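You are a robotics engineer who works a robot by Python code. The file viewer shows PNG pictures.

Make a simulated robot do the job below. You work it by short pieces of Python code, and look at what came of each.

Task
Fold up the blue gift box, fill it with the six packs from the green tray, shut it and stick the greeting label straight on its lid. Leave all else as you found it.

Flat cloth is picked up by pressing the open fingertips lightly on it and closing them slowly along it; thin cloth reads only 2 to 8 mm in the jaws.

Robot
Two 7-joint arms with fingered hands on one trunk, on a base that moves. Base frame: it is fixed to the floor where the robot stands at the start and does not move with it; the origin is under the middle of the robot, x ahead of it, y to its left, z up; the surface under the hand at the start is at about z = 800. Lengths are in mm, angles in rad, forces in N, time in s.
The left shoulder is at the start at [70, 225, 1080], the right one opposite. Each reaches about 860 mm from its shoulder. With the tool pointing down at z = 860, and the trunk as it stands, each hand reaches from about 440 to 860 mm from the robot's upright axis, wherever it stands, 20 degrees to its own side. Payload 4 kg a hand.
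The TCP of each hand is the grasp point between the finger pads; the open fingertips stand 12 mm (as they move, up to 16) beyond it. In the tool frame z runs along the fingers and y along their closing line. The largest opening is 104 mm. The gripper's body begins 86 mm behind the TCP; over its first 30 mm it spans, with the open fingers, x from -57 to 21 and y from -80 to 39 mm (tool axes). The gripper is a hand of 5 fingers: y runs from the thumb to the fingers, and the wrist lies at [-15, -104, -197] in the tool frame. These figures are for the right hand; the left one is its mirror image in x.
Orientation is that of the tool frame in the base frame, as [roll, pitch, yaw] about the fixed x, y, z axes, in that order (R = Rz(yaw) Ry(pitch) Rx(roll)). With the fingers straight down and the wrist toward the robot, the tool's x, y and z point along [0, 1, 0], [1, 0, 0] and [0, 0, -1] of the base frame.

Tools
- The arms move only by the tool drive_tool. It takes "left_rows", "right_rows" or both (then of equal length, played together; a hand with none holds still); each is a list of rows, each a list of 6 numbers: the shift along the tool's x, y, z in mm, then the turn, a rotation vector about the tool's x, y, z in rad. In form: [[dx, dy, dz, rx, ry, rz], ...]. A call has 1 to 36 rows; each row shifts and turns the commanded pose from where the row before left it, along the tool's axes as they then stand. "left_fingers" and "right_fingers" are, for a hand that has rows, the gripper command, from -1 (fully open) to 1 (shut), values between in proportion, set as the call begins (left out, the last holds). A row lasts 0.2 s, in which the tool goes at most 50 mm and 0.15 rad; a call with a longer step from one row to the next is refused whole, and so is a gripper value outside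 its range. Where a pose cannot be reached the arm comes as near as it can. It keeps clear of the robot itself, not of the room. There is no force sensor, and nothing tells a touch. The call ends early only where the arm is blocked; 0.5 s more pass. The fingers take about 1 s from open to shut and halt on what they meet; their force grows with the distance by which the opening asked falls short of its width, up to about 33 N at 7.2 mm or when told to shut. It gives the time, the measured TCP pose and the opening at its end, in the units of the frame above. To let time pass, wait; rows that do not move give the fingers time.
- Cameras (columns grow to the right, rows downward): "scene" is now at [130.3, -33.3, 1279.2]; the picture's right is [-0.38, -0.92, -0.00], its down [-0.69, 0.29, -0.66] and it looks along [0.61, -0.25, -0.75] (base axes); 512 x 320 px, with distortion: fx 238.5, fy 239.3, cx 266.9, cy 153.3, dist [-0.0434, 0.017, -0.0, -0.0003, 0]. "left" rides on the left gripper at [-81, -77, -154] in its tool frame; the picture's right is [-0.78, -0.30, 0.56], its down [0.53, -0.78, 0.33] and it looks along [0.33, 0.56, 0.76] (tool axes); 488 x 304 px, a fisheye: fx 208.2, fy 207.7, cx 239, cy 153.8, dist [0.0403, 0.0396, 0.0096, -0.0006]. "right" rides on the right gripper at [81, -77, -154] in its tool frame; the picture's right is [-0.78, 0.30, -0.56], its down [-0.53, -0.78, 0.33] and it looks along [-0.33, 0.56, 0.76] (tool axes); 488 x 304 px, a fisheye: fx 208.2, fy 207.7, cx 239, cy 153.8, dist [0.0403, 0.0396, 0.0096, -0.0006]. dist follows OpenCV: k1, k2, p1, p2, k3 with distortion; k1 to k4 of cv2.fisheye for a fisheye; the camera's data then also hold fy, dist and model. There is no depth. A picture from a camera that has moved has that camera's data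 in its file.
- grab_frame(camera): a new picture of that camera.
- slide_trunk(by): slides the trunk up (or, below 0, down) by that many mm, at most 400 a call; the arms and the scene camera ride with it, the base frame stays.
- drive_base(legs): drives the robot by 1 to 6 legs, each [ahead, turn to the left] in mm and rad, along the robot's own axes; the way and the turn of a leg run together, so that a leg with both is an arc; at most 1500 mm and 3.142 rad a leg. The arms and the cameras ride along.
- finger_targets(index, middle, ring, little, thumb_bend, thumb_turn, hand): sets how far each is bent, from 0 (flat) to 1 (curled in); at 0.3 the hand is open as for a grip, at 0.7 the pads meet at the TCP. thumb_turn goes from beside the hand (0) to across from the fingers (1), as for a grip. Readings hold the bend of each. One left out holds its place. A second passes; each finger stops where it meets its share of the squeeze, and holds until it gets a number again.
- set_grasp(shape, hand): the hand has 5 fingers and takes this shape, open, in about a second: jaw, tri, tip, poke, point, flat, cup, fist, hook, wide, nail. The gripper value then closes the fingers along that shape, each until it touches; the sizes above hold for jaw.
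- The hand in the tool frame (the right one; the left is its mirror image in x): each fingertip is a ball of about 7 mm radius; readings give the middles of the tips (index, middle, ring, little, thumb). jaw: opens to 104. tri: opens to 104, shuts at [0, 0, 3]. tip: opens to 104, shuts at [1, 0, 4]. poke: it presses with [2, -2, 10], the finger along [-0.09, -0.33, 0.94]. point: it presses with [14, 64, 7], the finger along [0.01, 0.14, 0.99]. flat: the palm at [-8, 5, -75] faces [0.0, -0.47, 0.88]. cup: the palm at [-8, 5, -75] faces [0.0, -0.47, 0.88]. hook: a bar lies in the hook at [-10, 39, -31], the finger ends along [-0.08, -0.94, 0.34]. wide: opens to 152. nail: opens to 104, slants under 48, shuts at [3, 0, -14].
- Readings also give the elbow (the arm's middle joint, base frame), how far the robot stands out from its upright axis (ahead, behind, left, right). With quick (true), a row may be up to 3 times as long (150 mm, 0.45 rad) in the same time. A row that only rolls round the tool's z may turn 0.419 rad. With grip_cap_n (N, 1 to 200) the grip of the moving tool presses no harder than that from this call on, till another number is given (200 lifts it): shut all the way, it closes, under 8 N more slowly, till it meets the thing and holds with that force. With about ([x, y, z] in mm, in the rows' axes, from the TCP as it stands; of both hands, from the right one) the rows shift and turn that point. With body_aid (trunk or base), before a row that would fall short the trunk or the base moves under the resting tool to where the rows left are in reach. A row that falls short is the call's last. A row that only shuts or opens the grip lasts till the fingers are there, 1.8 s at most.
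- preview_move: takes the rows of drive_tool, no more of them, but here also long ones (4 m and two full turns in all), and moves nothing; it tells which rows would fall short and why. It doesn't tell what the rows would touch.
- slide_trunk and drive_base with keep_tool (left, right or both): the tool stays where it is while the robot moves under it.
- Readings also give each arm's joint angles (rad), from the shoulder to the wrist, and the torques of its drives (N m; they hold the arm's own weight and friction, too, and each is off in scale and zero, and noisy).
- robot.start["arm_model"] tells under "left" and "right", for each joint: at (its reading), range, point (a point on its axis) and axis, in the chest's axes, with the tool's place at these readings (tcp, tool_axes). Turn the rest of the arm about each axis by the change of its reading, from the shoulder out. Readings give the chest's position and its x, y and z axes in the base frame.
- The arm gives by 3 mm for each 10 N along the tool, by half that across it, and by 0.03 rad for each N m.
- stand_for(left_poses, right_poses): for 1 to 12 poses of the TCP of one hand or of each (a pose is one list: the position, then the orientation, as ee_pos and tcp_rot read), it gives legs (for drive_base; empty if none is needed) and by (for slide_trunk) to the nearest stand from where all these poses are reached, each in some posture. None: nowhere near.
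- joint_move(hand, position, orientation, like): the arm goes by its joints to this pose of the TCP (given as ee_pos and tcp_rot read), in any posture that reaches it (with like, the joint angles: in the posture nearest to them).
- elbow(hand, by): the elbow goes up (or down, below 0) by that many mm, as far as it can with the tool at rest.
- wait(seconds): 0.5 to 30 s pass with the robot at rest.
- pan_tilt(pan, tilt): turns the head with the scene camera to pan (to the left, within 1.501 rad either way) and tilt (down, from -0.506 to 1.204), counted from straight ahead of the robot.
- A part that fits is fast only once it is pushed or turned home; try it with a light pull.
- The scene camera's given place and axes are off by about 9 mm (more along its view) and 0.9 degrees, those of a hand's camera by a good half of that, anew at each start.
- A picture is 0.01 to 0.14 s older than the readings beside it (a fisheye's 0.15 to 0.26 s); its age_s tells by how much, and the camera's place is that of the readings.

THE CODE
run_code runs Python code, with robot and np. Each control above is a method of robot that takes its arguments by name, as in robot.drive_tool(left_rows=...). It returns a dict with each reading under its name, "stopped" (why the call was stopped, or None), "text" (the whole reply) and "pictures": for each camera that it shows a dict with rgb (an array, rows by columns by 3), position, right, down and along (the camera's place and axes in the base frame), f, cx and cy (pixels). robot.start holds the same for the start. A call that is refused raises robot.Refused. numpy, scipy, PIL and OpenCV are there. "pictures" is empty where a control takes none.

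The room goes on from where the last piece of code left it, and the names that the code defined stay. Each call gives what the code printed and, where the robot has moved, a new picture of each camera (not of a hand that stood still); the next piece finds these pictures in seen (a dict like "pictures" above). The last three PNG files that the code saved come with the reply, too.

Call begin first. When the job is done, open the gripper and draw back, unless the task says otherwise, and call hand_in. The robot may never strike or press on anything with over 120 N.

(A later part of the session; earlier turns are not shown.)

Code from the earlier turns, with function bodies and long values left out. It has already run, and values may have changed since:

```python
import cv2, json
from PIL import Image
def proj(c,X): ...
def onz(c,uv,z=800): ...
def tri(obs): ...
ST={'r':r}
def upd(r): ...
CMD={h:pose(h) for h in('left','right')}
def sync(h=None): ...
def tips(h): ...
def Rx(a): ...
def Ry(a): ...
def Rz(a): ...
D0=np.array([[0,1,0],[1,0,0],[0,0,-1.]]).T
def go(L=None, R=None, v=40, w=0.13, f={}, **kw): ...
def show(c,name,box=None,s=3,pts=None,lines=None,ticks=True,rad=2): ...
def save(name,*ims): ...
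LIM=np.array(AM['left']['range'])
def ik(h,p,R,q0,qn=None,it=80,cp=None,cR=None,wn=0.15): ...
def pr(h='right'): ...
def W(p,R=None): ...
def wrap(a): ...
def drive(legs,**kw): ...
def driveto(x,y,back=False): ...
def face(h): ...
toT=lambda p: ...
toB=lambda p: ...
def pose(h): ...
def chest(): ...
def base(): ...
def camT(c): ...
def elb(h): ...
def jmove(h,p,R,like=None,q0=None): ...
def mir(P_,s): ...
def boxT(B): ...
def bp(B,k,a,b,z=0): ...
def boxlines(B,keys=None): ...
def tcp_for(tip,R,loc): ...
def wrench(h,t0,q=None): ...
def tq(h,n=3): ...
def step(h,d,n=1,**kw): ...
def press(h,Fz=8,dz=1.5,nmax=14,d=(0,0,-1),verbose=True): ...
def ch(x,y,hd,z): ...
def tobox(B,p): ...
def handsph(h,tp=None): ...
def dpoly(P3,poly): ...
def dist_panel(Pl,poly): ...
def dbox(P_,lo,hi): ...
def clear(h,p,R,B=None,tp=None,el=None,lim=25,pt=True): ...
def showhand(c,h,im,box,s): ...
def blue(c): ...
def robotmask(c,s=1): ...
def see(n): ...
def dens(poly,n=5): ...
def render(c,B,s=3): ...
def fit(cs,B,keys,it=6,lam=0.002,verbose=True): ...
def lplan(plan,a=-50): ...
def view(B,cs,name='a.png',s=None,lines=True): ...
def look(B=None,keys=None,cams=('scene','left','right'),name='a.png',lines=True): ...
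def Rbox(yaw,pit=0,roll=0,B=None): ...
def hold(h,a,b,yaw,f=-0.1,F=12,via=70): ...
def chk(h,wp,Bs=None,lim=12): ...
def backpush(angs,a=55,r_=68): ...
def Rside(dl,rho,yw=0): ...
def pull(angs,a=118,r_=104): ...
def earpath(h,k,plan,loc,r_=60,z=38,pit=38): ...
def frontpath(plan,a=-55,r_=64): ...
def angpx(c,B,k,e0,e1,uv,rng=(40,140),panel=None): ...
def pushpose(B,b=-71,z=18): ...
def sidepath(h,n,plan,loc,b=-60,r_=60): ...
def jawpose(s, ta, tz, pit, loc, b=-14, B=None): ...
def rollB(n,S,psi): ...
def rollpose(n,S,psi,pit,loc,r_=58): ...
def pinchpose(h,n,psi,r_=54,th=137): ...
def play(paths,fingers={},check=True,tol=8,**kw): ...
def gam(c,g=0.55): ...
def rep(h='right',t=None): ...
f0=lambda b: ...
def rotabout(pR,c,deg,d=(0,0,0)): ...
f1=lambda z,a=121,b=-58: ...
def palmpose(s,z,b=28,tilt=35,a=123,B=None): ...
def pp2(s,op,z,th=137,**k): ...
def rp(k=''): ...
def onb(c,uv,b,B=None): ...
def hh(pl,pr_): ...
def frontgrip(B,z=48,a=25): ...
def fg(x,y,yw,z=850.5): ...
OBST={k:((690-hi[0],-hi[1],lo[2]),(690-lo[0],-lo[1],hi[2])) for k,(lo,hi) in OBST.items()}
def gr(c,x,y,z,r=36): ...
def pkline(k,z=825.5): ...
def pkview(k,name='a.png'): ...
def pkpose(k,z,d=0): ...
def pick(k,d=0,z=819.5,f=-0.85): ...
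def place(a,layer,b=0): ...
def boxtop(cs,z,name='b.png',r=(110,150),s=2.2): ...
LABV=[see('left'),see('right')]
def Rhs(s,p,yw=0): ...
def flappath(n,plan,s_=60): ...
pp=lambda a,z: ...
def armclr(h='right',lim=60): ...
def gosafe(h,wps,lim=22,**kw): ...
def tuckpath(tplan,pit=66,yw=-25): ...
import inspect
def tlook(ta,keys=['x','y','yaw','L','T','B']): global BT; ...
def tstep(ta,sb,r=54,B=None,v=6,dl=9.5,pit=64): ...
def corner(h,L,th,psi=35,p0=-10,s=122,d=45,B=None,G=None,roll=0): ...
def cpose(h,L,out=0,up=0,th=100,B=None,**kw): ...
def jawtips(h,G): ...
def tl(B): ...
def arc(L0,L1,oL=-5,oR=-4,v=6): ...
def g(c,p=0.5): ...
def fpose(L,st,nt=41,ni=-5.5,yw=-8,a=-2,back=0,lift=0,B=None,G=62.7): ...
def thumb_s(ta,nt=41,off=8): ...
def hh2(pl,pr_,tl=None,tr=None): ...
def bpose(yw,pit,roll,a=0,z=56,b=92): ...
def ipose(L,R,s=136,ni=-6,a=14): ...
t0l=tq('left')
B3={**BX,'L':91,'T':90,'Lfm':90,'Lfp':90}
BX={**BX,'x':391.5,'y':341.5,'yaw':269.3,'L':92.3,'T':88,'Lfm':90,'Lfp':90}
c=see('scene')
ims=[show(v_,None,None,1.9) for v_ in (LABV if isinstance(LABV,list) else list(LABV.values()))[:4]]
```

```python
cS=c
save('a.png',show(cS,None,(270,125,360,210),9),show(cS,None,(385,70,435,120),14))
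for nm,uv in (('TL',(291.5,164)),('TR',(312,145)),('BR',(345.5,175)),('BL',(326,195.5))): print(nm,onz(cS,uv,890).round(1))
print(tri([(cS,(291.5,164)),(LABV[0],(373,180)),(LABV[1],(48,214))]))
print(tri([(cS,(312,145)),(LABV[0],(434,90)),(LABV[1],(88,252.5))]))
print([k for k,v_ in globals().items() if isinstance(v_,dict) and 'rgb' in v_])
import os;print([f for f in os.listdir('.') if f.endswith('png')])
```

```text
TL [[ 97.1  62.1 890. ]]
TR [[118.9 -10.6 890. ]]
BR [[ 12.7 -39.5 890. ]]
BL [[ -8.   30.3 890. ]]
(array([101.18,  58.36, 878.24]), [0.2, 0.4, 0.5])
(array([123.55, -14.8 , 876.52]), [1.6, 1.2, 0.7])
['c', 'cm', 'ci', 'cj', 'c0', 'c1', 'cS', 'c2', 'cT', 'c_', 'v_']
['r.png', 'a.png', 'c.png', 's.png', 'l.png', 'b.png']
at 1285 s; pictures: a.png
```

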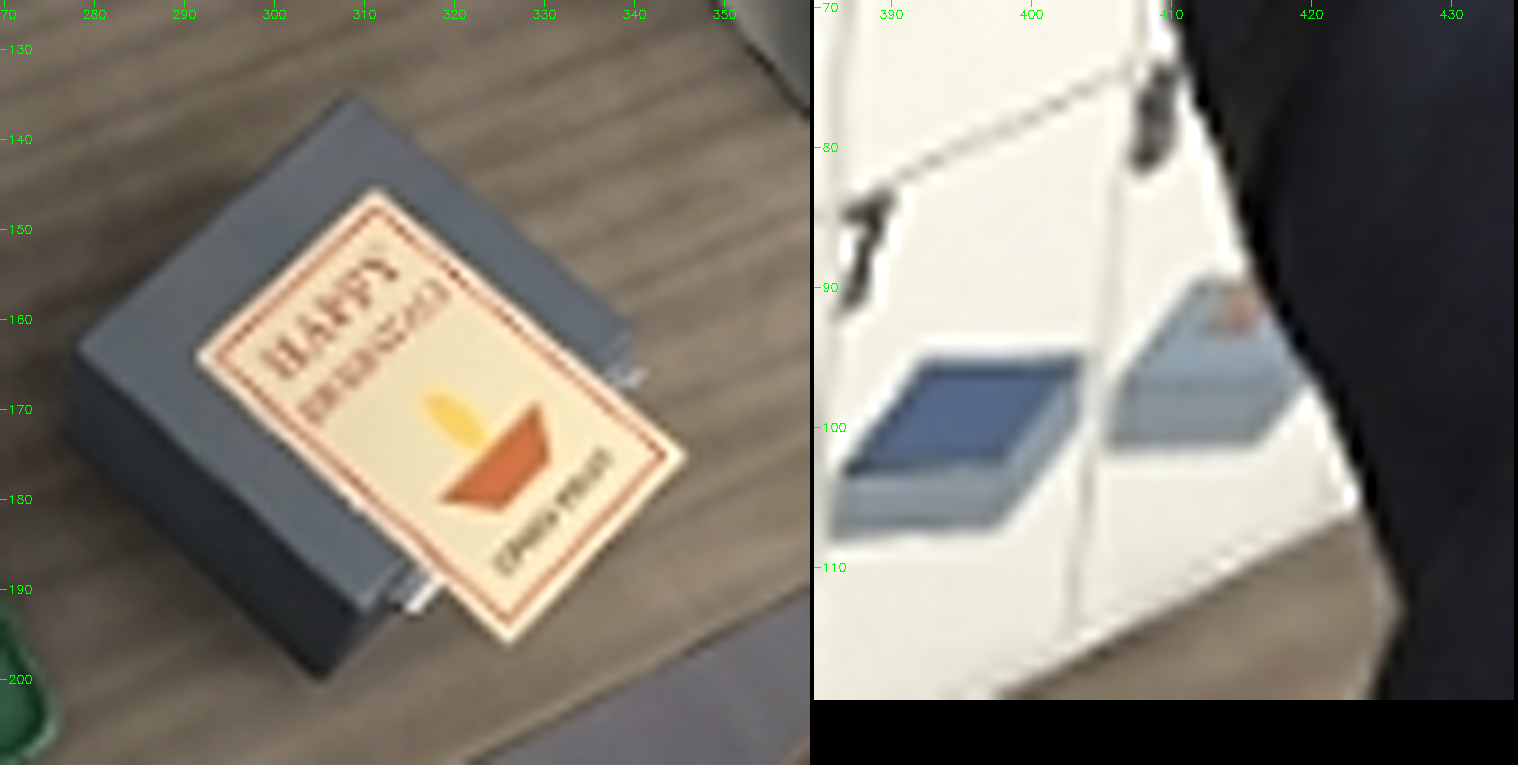

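```python
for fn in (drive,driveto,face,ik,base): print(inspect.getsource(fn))
for nm,uv in (('TL',(291.4,164.2)),('TR',(311.3,145.3)),('BR',(346,175.3)),('BL',(326,196.2))): print(nm,onz(cS,uv,878).round(1))
print(base(),chest(),ST['r']['trunk travel left (down, up)'],ST['r']['stands out'])
def rel(p,R,bx,by,hd,dz=0):
    b0=base();Q=Rz(b0[2]-hd)
    return np.r_[b0[:2],0]+Q@(np.array(p,float)-[bx,by,dz]),Q@R
LY=15.5;pG=np.array([3,-8,878.]);uL=Rz(LY)@[1,0,0]
Rg=Rz(LY)@Ry(-85)@D0
for bx,by,hd,dz in((-520,-250,0,0),(-520,-150,0,0),(-520,-100,-10,0),(-520,0,-20,0),(-560,-250,0,-80),(-560,-150,0,-80),(-560,-50,-10,-80),(-520,100,-30,0)):
    o=[]
    for d,up in((0,0),(100,40)):
        p,R=rel(pG-uL*d+[0,0,up],Rg,bx,by,hd,dz);q=[0.1,0.3,-0.3,1.5,-0.3,0.3,0.6];q,e,el,m=ik('left',p,R,q,qn=q,it=80);o.append((round(e),q.round(2).tolist(),round(m,2)))
    print(bx,by,hd,dz,*o)
```

```text
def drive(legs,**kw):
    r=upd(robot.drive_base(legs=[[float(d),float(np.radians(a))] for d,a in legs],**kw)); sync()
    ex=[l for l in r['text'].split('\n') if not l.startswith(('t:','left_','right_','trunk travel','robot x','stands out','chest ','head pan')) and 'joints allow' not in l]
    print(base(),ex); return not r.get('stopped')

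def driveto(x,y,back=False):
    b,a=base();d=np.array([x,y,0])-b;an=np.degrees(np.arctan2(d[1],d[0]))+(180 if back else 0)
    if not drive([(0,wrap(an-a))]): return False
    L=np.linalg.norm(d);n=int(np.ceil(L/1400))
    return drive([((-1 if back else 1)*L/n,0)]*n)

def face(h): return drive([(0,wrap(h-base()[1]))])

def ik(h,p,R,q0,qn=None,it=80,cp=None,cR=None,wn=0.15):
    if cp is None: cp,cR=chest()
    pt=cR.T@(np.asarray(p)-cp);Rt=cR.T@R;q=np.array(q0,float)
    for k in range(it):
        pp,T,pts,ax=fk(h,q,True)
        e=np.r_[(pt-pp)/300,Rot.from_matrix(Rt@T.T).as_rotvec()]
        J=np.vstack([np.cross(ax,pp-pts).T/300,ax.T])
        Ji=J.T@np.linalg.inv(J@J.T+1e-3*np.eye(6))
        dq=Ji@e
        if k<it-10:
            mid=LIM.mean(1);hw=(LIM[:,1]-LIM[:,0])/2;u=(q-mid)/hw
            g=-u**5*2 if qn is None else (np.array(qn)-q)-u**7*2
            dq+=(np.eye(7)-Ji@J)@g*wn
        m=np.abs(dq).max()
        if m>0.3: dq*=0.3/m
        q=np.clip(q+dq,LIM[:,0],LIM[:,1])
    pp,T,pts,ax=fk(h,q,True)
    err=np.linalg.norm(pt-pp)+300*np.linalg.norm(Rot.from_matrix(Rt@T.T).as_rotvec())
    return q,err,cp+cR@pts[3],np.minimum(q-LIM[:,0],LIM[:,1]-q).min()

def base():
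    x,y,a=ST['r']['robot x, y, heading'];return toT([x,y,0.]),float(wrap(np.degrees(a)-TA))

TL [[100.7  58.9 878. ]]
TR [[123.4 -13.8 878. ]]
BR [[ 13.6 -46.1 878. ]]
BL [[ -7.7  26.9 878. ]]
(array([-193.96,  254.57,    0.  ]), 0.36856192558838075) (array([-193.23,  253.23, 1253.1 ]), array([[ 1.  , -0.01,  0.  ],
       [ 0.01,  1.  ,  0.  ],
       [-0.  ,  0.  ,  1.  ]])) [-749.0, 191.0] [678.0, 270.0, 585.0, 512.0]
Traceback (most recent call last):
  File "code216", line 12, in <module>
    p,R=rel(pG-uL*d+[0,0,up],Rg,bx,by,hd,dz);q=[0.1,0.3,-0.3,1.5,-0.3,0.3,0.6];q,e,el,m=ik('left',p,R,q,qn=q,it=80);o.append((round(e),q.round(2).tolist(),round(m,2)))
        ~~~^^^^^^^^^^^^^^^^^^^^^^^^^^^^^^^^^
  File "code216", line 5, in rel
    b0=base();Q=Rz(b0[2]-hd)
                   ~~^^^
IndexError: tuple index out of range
at 1285 s; pictures: none, as the robot has not moved
```

```python
LY=16.7;pG=np.array([13,-6.5,878.]);uL=Rz(LY)@[1,0,0]
Rg=Rz(LY)@Ry(-85)@D0
def ikat(h,p,R,bx,by,hd,cz,q):
    return ik(h,p,R,q,qn=q,it=80,cp=np.array([bx,by,cz]),cR=Rz(hd))
for bx,by,hd,cz in((-520,-250,0,1253),(-520,-150,0,1253),(-520,-100,-10,1253),(-520,0,-20,1253),(-560,-250,0,1170),(-560,-150,0,1170),(-560,-50,-10,1170),(-520,100,-30,1253),(-600,-200,0,1120)):
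    o=[]
    for d,up in((0,0),(100,40)):
        q,e,el,m=ikat('left',pG-uL*d+[0,0,up],Rg,bx,by,hd,cz,[0.1,0.3,-0.3,1.5,-0.3,0.3,0.6]);o.append((round(e),q.round(2).tolist(),float(round(m,2)),el.round().tolist()))
    print(bx,by,hd,cz,*o)
print(LIM.T)
ims=[]
for pan in(-1.5,1.5):
    upd(robot.pan_tilt(pan=pan,tilt=0.75));ims.append(show(see('scene'),None,None,1.8))
save('a.png',*ims)
```

```text
-520 -250 0 1253 (0, [-0.11, -0.18, 0.16, 1.31, 0.02, 0.96, -0.2], 0.23, [-466.0, -79.0, 927.0]) (0, [-0.44, -0.23, 0.05, 1.68, 0.02, 0.92, -0.25], 0.17, [-569.0, -100.0, 954.0])
-520 -150 0 1253 (0, [-0.1, -0.28, -0.01, 1.23, 0.08, 1.05, -0.42], 0.12, [-461.0, -16.0, 935.0]) (0, [-0.43, -0.3, -0.16, 1.58, 0.08, 1.02, -0.5], 0.1, [-562.0, -27.0, 959.0])
-520 -100 -10 1253 (0, [-0.14, -0.31, 0.04, 1.28, 0.16, 1.11, -0.53], 0.1, [-453.0, 17.0, 938.0]) (0, [-0.45, -0.34, -0.16, 1.58, 0.18, 1.12, -0.65], 0.06, [-546.0, 19.0, 965.0])
-520 0 -20 1253 (0, [-0.09, -0.36, 0.01, 1.18, 0.27, 1.25, -0.72], 0.04, [-424.0, 81.0, 944.0]) (0, [-0.36, -0.4, -0.23, 1.44, 0.3, 1.29, -0.88], 0.01, [-505.0, 94.0, 963.0])
-560 -250 0 1170 (0, [-0.06, -0.23, 0.18, 1.55, -0.05, 0.69, -0.2], 0.17, [-490.0, -98.0, 848.0]) (0, [-0.38, -0.3, 0.05, 1.92, -0.05, 0.63, -0.24], 0.11, [-590.0, -120.0, 870.0])
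-560 -150 0 1170 (0, [-0.07, -0.33, -0.0, 1.47, 0.06, 0.78, -0.47], 0.07, [-491.0, -33.0, 858.0]) (0, [-0.39, -0.37, -0.19, 1.81, 0.06, 0.74, -0.56], 0.03, [-589.0, -47.0, 879.0])
-560 -50 -10 1170 (0, [-0.08, -0.39, -0.05, 1.44, 0.21, 0.91, -0.72], 0.01, [-477.0, 36.0, 864.0]) (2, [-0.37, -0.4, -0.29, 1.72, 0.24, 0.92, -0.89], 0.0, [-565.0, 43.0, 882.0])
-520 100 -30 1253 (0, [0.04, -0.4, 0.03, 1.01, 0.37, 1.42, -0.87], 0.0, [-382.0, 133.0, 950.0]) (8, [-0.17, -0.4, -0.29, 1.23, 0.46, 1.49, -1.1], 0.0, [-442.0, 160.0, 953.0])
-600 -200 0 1120 (0, [0.04, -0.33, 0.12, 1.57, -0.05, 0.58, -0.34], 0.07, [-497.0, -79.0, 808.0]) (0, [-0.28, -0.4, -0.05, 1.94, -0.05, 0.5, -0.41], 0.01, [-594.0, -103.0, 822.0])
[[-1.15 -0.4  -2.57  0.03 -2.86 -2.01 -3.  ]
 [ 2.97  2.57  2.57  2.51  2.86  2.01  3.  ]]
at 1290 s; pictures: scene, a.png
```

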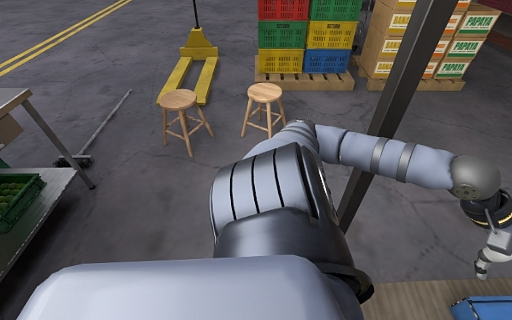

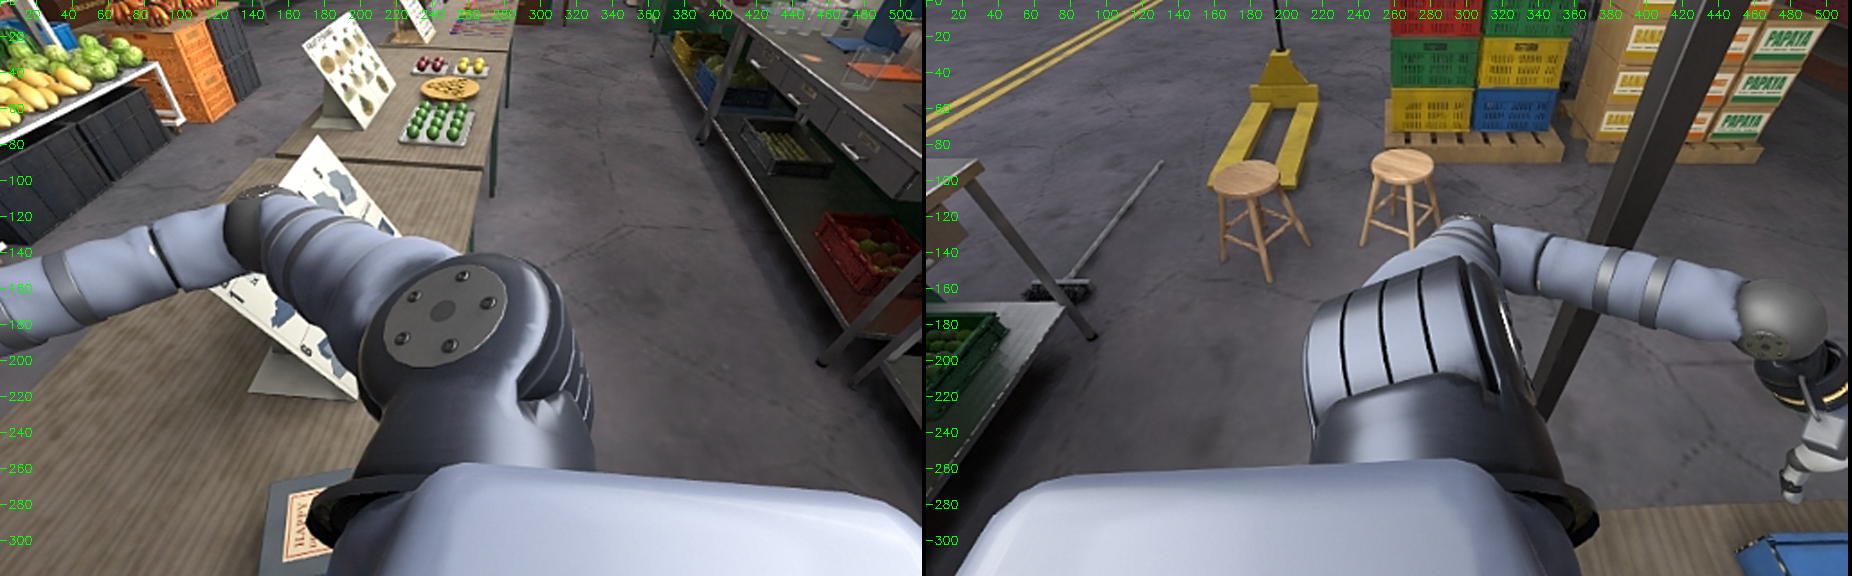

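```python
cL=see('scene');print(onz(cL,(88,188),0),onz(cL,(73,170),200),onz(cL,(27,88),900))
upd(robot.pan_tilt(pan=-1.5,tilt=0.75));cR_=see('scene')
print(onz(cR_,(455,203),0),onz(cR_,(388,80),0),onz(cR_,(361,30),0),onz(cR_,(411,12),900),onz(cR_,(510,100),900),onz(cR_,(273,108),0))
upd(robot.pan_tilt(pan=-0.9,tilt=0.85));show(see('scene'),'a.png',None,2.5)
```

```text
[[-1442.72  1526.34     0.  ]] [[-1450.01  1531.6    200.  ]] [[-1218.67  1411.63   900.  ]]
[[-1448.47  -957.66     0.  ]] [[-1479.24 -2897.27     0.  ]] [[-1536.17 -5013.82     0.  ]] [[-1256.64 -2447.44   900.  ]] [[-1166.45  -877.59   900.  ]] [[   -9.73 -2057.14     0.  ]]
at 1294 s; pictures: scene, a.png
```

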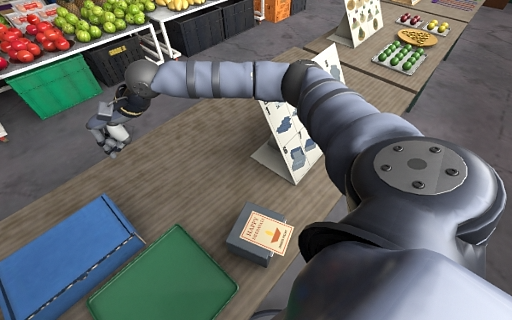

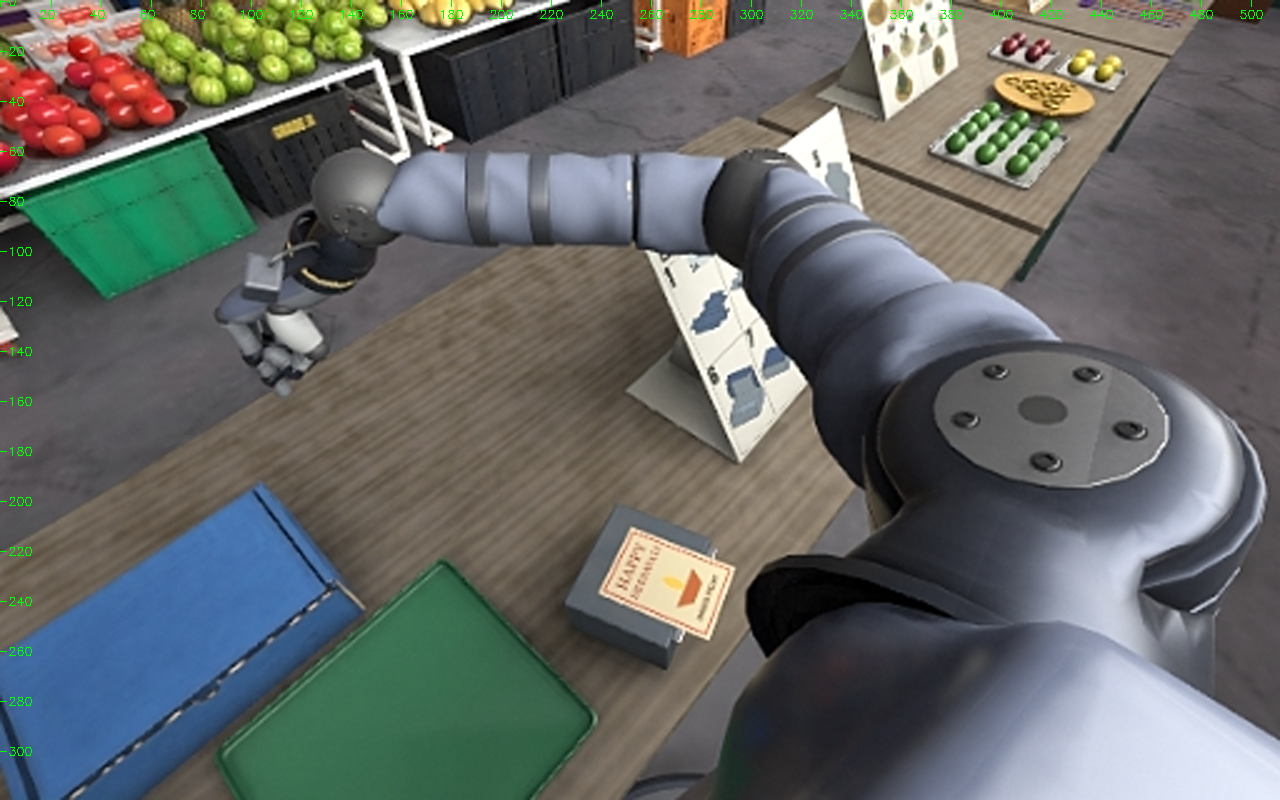

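```python
upd(robot.pan_tilt(pan=0,tilt=0.72))
print(armclr('right',150))
drive([(-270,0)]);print(armclr('right',150))
b,a=base()
wl_=[(b+[430,230,1010],Rz(-5)@Ry(-50)@D0)];wr_=[(b+[430,-215,1040],Rz(10)@Ry(-35)@D0)]
chk('left',wl_,lim=60);chk('right',wr_,lim=60)
```

```text
(array([ 120., -181., 1172.]), ['card3-forearm 143', 'card4-forearm 106', 'card5-forearm 77'])
(array([-457.94,  253.44,    0.  ]), 0.0820830280229643) []
(array([-147., -186., 1170.]), ['disp-idx 108'])
0 [-0.53  0.19  0.09  2.46  0.19 -0.42  0.03] 0 []
0 [ 0.73  1.4  -1.3   2.51 -0.28 -1.04  1.57] 72 []
at 1298 s; pictures: scene, right, left
```

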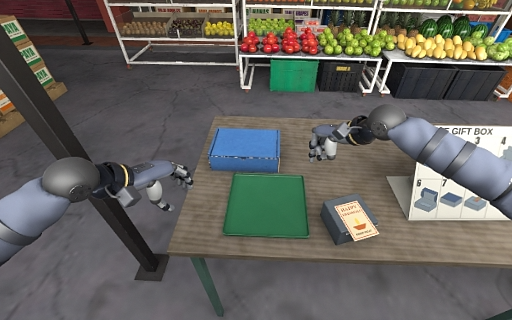

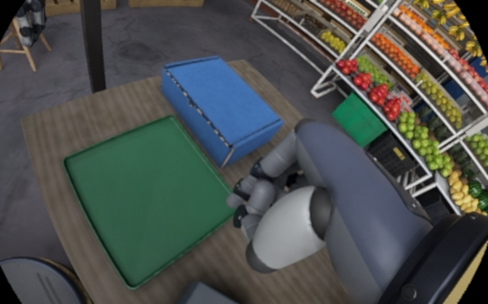

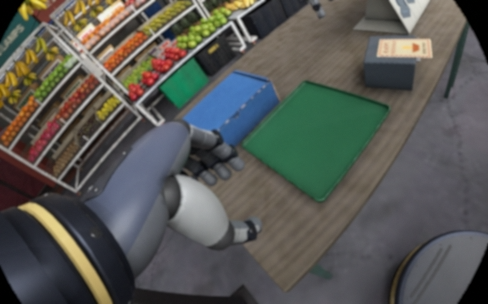

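```python
wl_=[(b+[500,260,985],Rz(-5)@Ry(-50)@D0)];wr_=[(b+[560,-190,1040],Rz(15)@Ry(-20)@Rx(8)@D0),(b+[510,-240,1010],Rz(5)@Ry(-35)@D0)]
chk('left',wl_,lim=60);chk('right',wr_,lim=60)
go(L=wl_,R=wr_,v=30);print(ST['r']['left_joint angles'],ST['r']['right_joint angles'],ST['r']['stands out'],elb('left'),elb('right'))
```

```text
0 [-0.31  0.29  0.09  2.22  0.26 -0.39  0.06] 0 []
0 [ 0.94  1.08 -1.06  2.08  0.69 -0.83  0.9 ] 0 []
1 [ 0.54  1.21 -1.    2.33 -0.19 -0.95  1.45] 0 []
left at [ 45.93 514.33 981.7 ] err [ 3.87  0.89 -3.3 ] rot err 0.004 open 47.8
right at [  55.23   10.93 1006.7 ] err [ 3.18 -2.51 -3.3 ] rot err 0.006 open 0.0
[-0.319, 0.492, -0.024, 2.215, -0.182, -0.372, 0.63] [0.597, 1.236, -1.075, 2.32, -0.213, -0.939, 1.499] [542.0, 270.0, 452.0, 603.0] [-464.42  635.15  968.  ] [-311.8  -277.91 1154.3 ]
at 1300 s; pictures: scene, right, left
```

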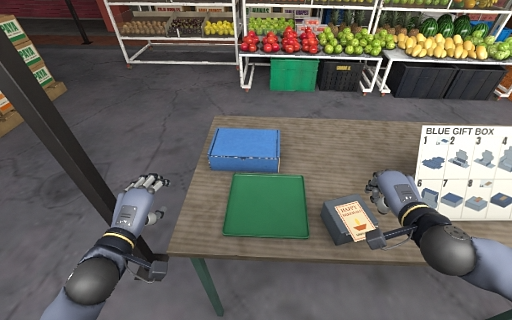

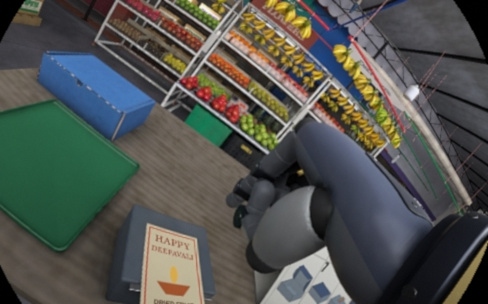

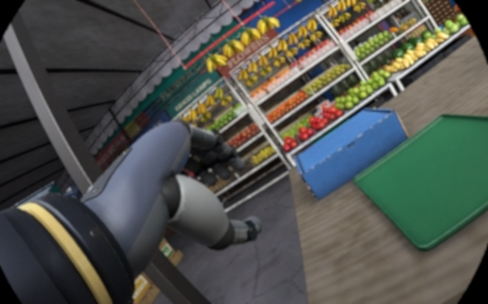

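```python
ok=driveto(-535,-285,back=True)
if ok: ok=face(1)
upd(robot.pan_tilt(pan=0.15,tilt=0.75))
print(base(),pose('left')[0],pose('right')[0])
c=see('scene');show(c,'a.png',None,2.5,pts=[[100.7,58.9,878],[123.4,-13.8,878],[13.6,-46.1,878],[-7.7,26.9,878]])
```

```text
(array([-462.74,  253.71,    0.  ]), 83.27555488101848) []
(array([-521.21, -290.15,    0.  ]), 83.9058084556624) []
(array([-525.68, -286.94,    0.  ]), 1.0561112797453802) []
(array([-525.68, -286.94,    0.  ]), 1.1707028387715468) [-19.49 -21.12 981.1 ] [  -3.94 -522.35 1007.  ]
at 1312 s; pictures: scene, right, left, a.png
```

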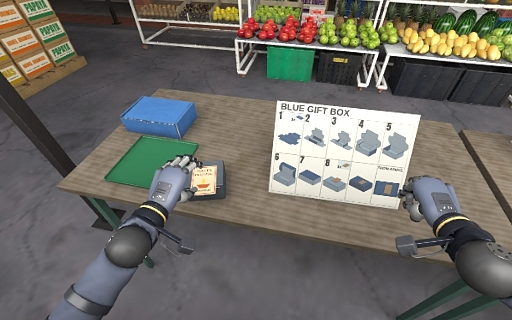

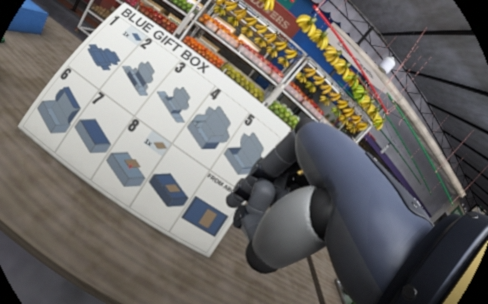

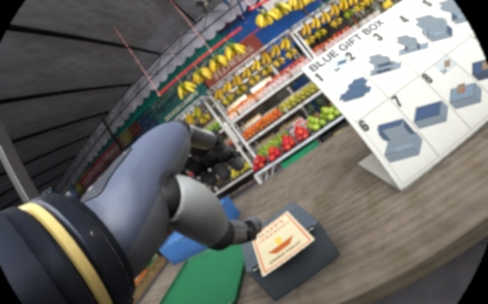

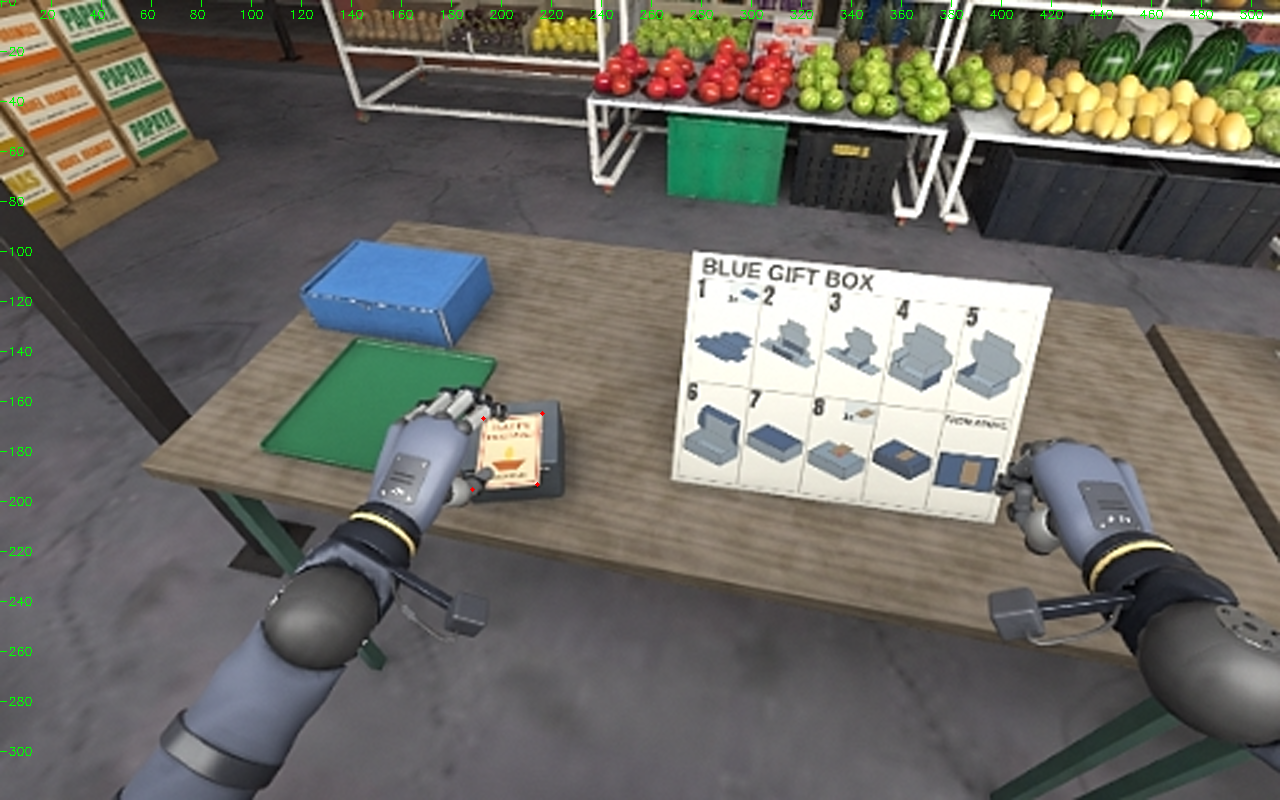

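```python
wp=[(np.array([20,-600,930.]),Rz(0)@Ry(-25)@D0)]
chk('right',wp,lim=70)
go(R=wp,v=25)
c=see('right');show(c,'a.png',None,3)
```

```text
0 [ 0.58  1.26 -1.1   2.07 -0.07 -0.79  1.49] 0 []
right at [  21.42 -599.81  931.5 ] err [1.42 0.19 1.5 ] rot err 0.002 open 0.0
at 1314 s; pictures: scene, right, a.png
```

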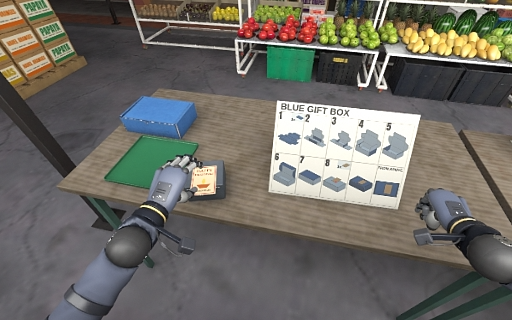

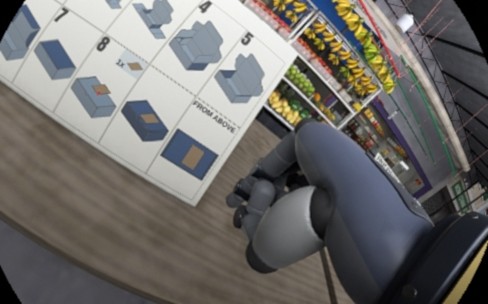

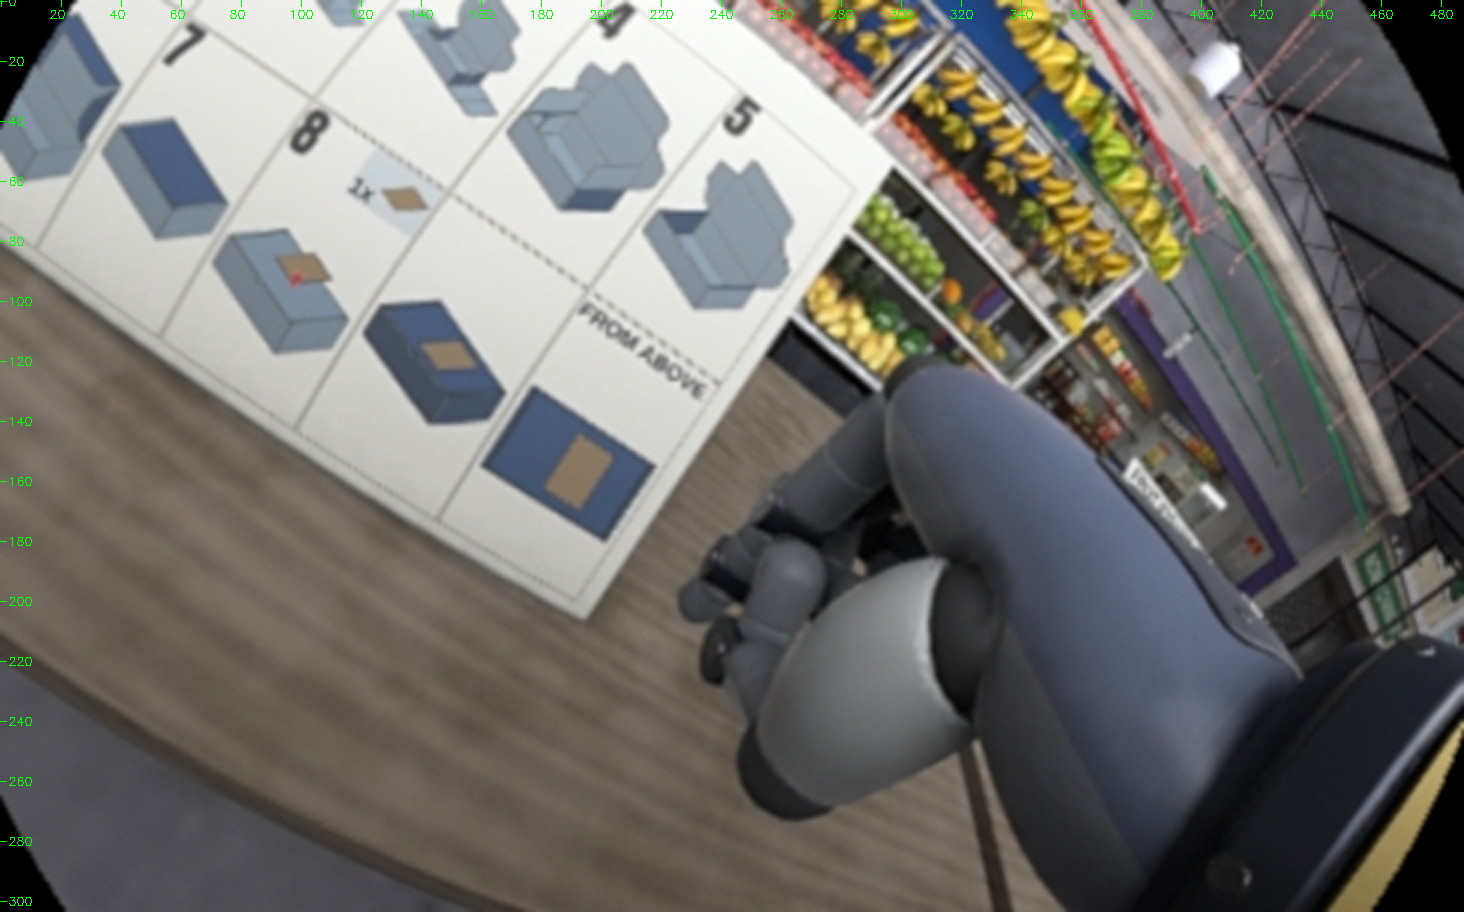

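```python
wp=[(np.array([75,-650,880.]),Rz(0)@Ry(-20)@D0)]
OBST2=dict(OBST)
chk('right',wp,lim=70)
print(proj(c,[[110,-195,801]]),onz(c,(195,206),801))
```

```text
0 [ 0.68  1.16 -1.16  1.72  0.13 -0.56  1.3 ] 0 ['table-idx 69', 'cardfoot-idx 51', 'card0-idx 38', 'card1-mid 47', 'card2-mid 51']
[[-27.99  56.85]] [[ 113.49 -618.16  801.  ]]
at 1314 s; pictures: none, as the robot has not moved
```

```python
cA=c
go(R=[(np.array([62,-650,885.]),Rz(0)@Ry(-20)@D0)],v=15)
cB=see('right')
def cardimg(c,y0,y1,h0,h1,s=6):
    P0=np.array([111.,0,801]);up_=np.array([140,0,264.]);up_/=np.linalg.norm(up_)
    Y,H=np.meshgrid(np.arange(y0,y1,-1/s),np.arange(h1,h0,-1/s))
    P=P0+Y[...,None]*[0,1,0]+H[...,None]*up_
    uv=proj(c,P.reshape(-1,3)).reshape(*Y.shape,2).astype(np.float32)
    return cv2.remap(c['rgb'],uv[...,0],uv[...,1],cv2.INTER_CUBIC)
Image.fromarray(np.vstack([cardimg(cA,-360,-630,0,110,5),cardimg(cB,-360,-630,0,110,5)])).save('a.png')
```

```text
right at [  63.04 -650.65  885.1 ] err [ 1.04 -0.65  0.1 ] rot err 0.004 open 0.0
at 1315 s; pictures: scene, right, a.png
```

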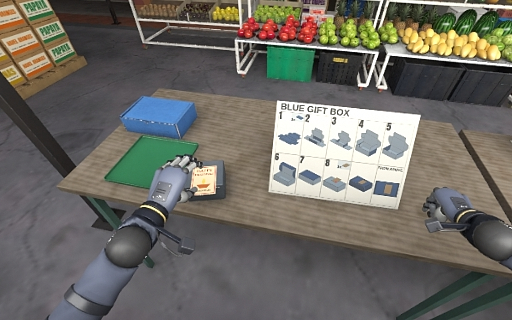

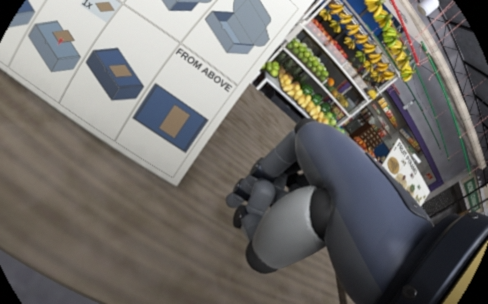

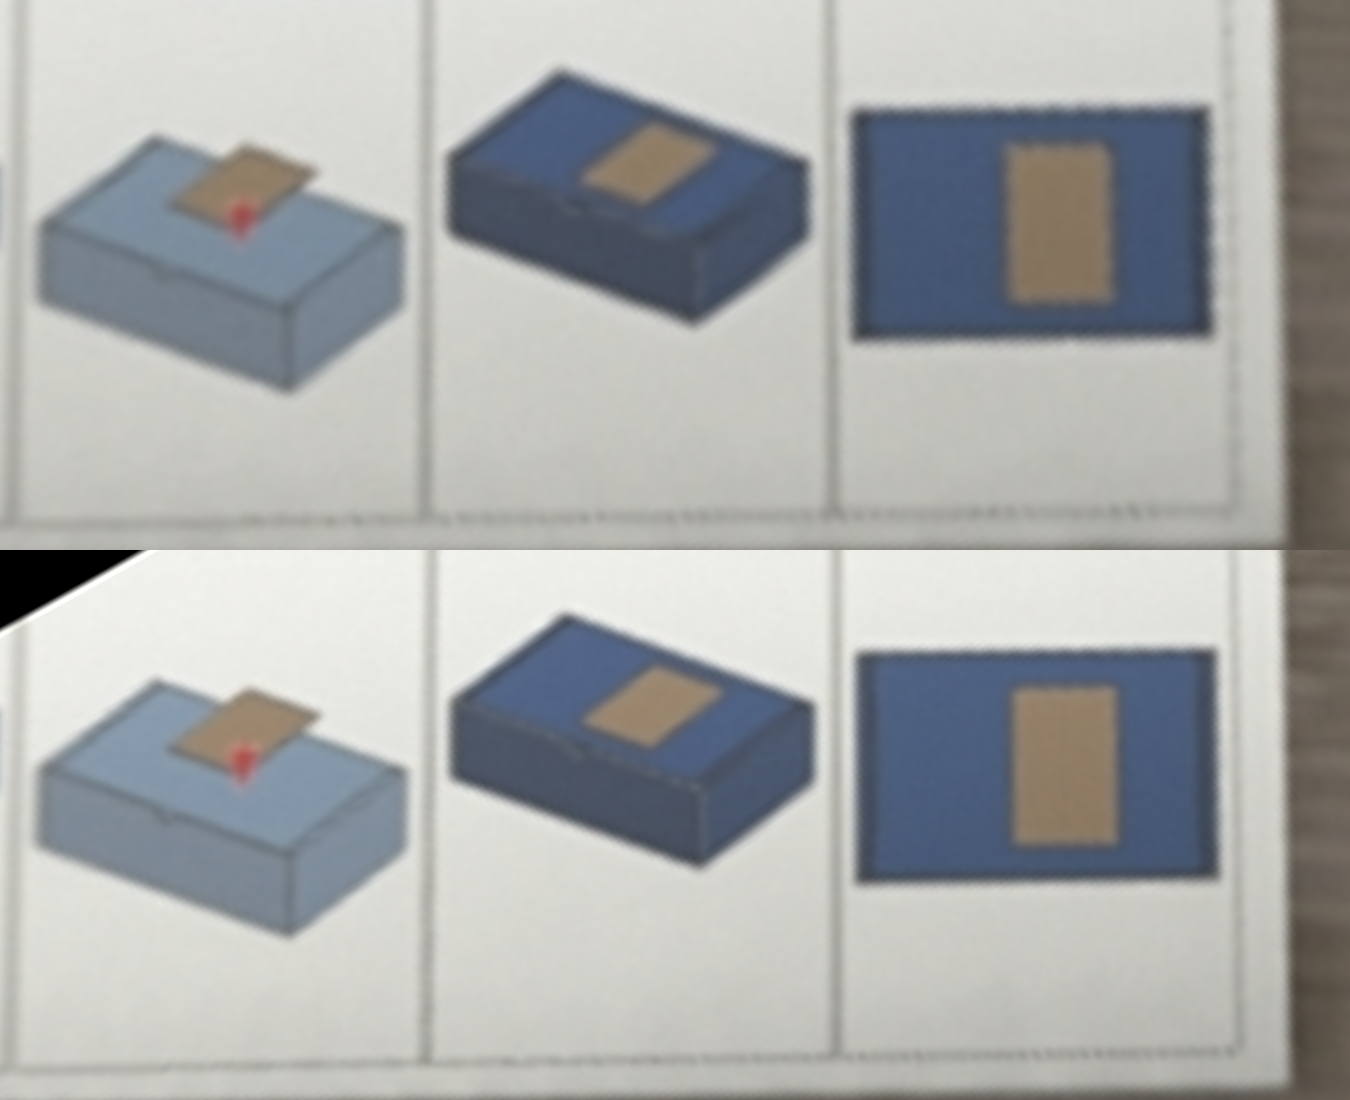

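```python
OBST['disp']=((10,-60,800),(160,95,879))
go(R=[(np.array([-10,-600,960.]),Rz(5)@Ry(-25)@D0)],v=25)
def campose(h,p,R):
    s=1 if h=='right' else -1
    c=dict(cB);c['position']=p+R@np.array([81*s,-77,-154.])
    c['right']=R@np.array([-0.78,0.30*s,-0.56*s]);c['down']=R@np.array([-0.53*s,-0.78,0.33]);c['along']=R@np.array([-0.33*s,0.56,0.76]);return c
print([k for k in cB if k!='rgb'],np.round(campose('right',np.array([63.04,-650.65,885.1]),Ry(-20)@D0)['position']-cB['position'],1))
LC=np.array([[100.7,58.9,878],[123.4,-13.8,878],[13.6,-46.1,878],[-7.7,26.9,878]])
Rg=Rz(LY)@Ry(-85)@D0;pG=(LC[2]+LC[3])/2+uL*8
for yw in(40,60,80):
  for pit in(20,35,50):
    for cp_ in([-20,-150,950],[0,-160,930],[-40,-150,990]):
        R=Rz(yw)@Ry(-pit)@D0;p=np.array(cp_)-R@np.array([81,-77,-154.]);c_=campose('right',p,R)
        q,e,el,m=ik('right',p,R,[0.8,0.6,-1,1.6,0.8,-0.8,0],qn=[0.8,0.6,-1,1.6,0.8,-0.8,0],it=60)
        print(yw,pit,cp_,p.round(),round(e),proj(c_,[pG])[0].round(),clear('right',p,R,None,el=el,lim=30,pt=False),hh((pG,Rg),(p,R)))
```

```text
right at [  -7.7  -599.55  961.3 ] err [2.3  0.45 1.3 ] rot err 0.005 open 0.0
['position', 'right', 'down', 'along', 'f', 'cx', 'cy', 'fy', 'dist', 'model', 'age_s', 'name', 'raw', 'rob'] [-13.6   6.2   2.4]
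40 20 [-20, -150, 950] [ 128. -132.  832.] 0 [74. 32.] ['table-idx 20', 'card1-lit 1', 'card2-palm 2', 'card3-lit 23'] (87, 'idx', 'cam')
40 20 [0, -160, 930] [ 148. -142.  812.] 0 [ 46. -14.] ['table-idx 0', 'cardfoot-thumb 25', 'card0-ring 11', 'card1-lit -7', 'card2-palm -12', 'card3-palm 19'] (98, 'idx', 'cam')
40 20 [-40, -150, 990] [ 108. -132.  872.] 0 [89. 82.] ['card2-lit 21'] (102, 'idx', 'cam')
40 35 [-20, -150, 950] [ 148. -115.  868.] 0 [41. 78.] ['card1-lit 21', 'card2-palm 9', 'card3-lit 20'] (87, 'idx', 'cam')
40 35 [0, -160, 930] [ 168. -125.  848.] 0 [15. 32.] ['card1-lit -0', 'card2-palm -10', 'card3-lit -2'] (98, 'palm', 'cam')
40 35 [-40, -150, 990] [ 128. -115.  908.] 0 [ 56. 129.] [] (101, 'idx', 'cam')
40 50 [-20, -150, 950] [ 160. -104.  910.] 0 [  4. 124.] ['card2-lit 18', 'card3-lit 20'] (87, 'idx', 'cam')
40 50 [0, -160, 930] [ 180. -114.  890.] 0 [-22.  75.] ['card1-thumb 22', 'card2-lit 3', 'card3-lit -1', 'card4-lit 24'] (98, 'palm', 'cam')
40 50 [-40, -150, 990] [ 140. -104.  950.] 0 [ 18. 179.] [] (100, 'idx', 'cam')
60 20 [-20, -150, 950] [113. -82. 832.] 0 [145.  59.] ['table-idx 20', 'disp-mid -0'] (89, 'idx', 'palm')
60 20 [0, -160, 930] [133. -92. 812.] 11 [130.  18.] ['table-idx 0', 'disp-mid 8', 'card1-palm 10', 'card2-palm 14'] (102, 'idx', 'cam')
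60 20 [-40, -150, 990] [ 93. -82. 872.] 0 [148. 105.] ['disp-idx 11'] (80, 'idx', 'idx')
60 35 [-20, -150, 950] [126. -59. 868.] 0 [112. 106.] ['disp-idx -8'] (91, 'idx', 'cam')
60 35 [0, -160, 930] [146. -69. 848.] 12 [98. 66.] ['disp-idx -1', 'card1-palm 22', 'card2-palm 14'] (102, 'palm', 'cam')
60 35 [-40, -150, 990] [106. -59. 908.] 0 [117. 153.] ['disp-idx 19'] (83, 'idx', 'idx')
60 50 [-20, -150, 950] [134. -45. 910.] 0 [ 80. 154.] ['disp-idx 22'] (90, 'idx', 'cam')
60 50 [0, -160, 930] [154. -55. 890.] 16 [ 65. 112.] ['disp-idx 2', 'card1-flange 25', 'card2-palm 15'] (102, 'palm', 'cam')
60 50 [-40, -150, 990] [114. -45. 950.] 0 [ 85. 204.] [] (94, 'idx', 'idx')
80 20 [-20, -150, 950] [ 81. -41. 832.] 73 [203.  95.] ['table-idx 20', 'disp-idx -9'] (42, 'idx', 'idx')
80 20 [0, -160, 930] [101. -51. 812.] 67 [196.  56.] ['table-idx 0', 'disp-idx -10', 'card1-flange 18', 'card2-wrist 23'] (64, 'idx', 'idx')
80 20 [-40, -150, 990] [ 61. -41. 872.] 0 [198. 138.] ['disp-idx -7'] (30, 'idx', 'idx')
80 35 [-20, -150, 950] [ 86. -15. 868.] 30 [171. 140.] ['disp-idx -8'] (45, 'idx', 'idx')
80 35 [0, -160, 930] [106. -25. 848.] 52 [163. 102.] ['disp-idx -8', 'card1-flange 20', 'card2-wrist 21'] (64, 'idx', 'idx')
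80 35 [-40, -150, 990] [ 66. -15. 908.] 0 [169. 185.] ['disp-idx 19'] (31, 'idx', 'idx')
80 50 [-20, -150, 950] [ 89.   1. 910.] 58 [142. 188.] ['disp-idx 22'] (52, 'idx', 'thumb')
80 50 [0, -160, 930] [109.  -9. 890.] 52 [132. 149.] ['disp-idx 2', 'card1-wrist 16', 'card2-wrist 20'] (69, 'idx', 'idx')
80 50 [-40, -150, 990] [ 69.   1. 950.] 0 [142. 234.] [] (51, 'idx', 'idx')
at 1317 s; pictures: scene, right
```

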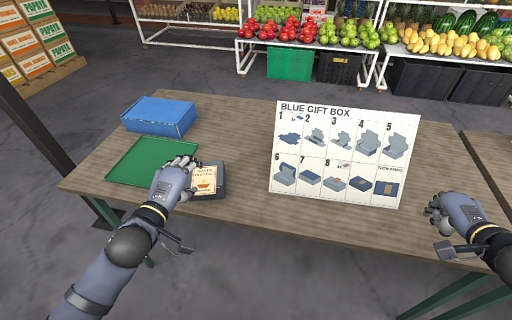

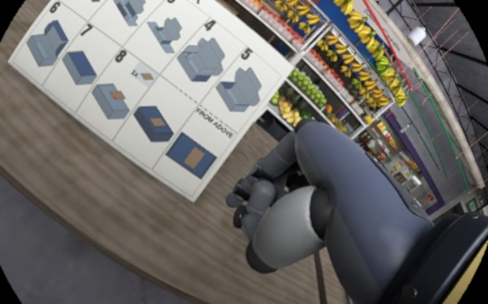

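```python
sync()
wL=[(pG-uL*85+[0,0,70],Rz(8)@Ry(-62)@D0),(pG-uL*60,Rg)]
Rv=Rz(60)@Ry(-35)@D0;pV=np.array([-65,-175,1000.])-Rv@np.array([81,-77,-154.])
wR=[(np.array([10,-330,985.]),Rz(35)@Ry(-30)@D0),(pV+[-30,-50,30],Rv),(pV,Rv)]
chk('left',wL,lim=50);chk('right',wR,lim=50);print([hh(wL[-1],w_) for w_ in wR])
go(L=wL,v=22);print(ST['r']['left_joint angles']);sync('left')
go(R=wR,v=25);sync('right')
cs={n:see(n) for n in('scene','left','right')}
save('a.png',show(cs['left'],None,(220,90,420,304),4,pts=LC),show(cs['right'],None,(20,60,260,274),4,pts=LC))
```

```text
0 [-0.52 -0.12  0.12  2.13 -0.34  0.14  0.29] 0 []
1 [-0.26 -0.2   0.21  1.44 -0.06  0.98 -0.09] 0 ['disp-thumb 50']
0 [ 0.88  0.82 -1.29  2.11  0.14 -0.73  1.05] 0 []
1 [ 1.13  0.32 -1.59  1.47  0.26 -0.2   0.95] 0 []
2 [ 1.11  0.11 -1.62  1.15  0.27 -0.08  0.94] 0 ['disp-idx 35']
[(280, 'cam', 'idx'), (127, 'idx', 'idx'), (116, 'idx', 'idx')]
left at [-48.63 -25.8  878.6 ] err [-1.77 -1.26  0.6 ] rot err 0.006 open 47.8
[-0.152, 0.393, -0.562, 1.445, -2.194, -1.269, 2.416]
right at [ 80.03 -84.33 915.2 ] err [-0.83  0.05 -2.82] rot err 0.002 open 0.0
at 1325 s; pictures: scene, right, left, a.png
```

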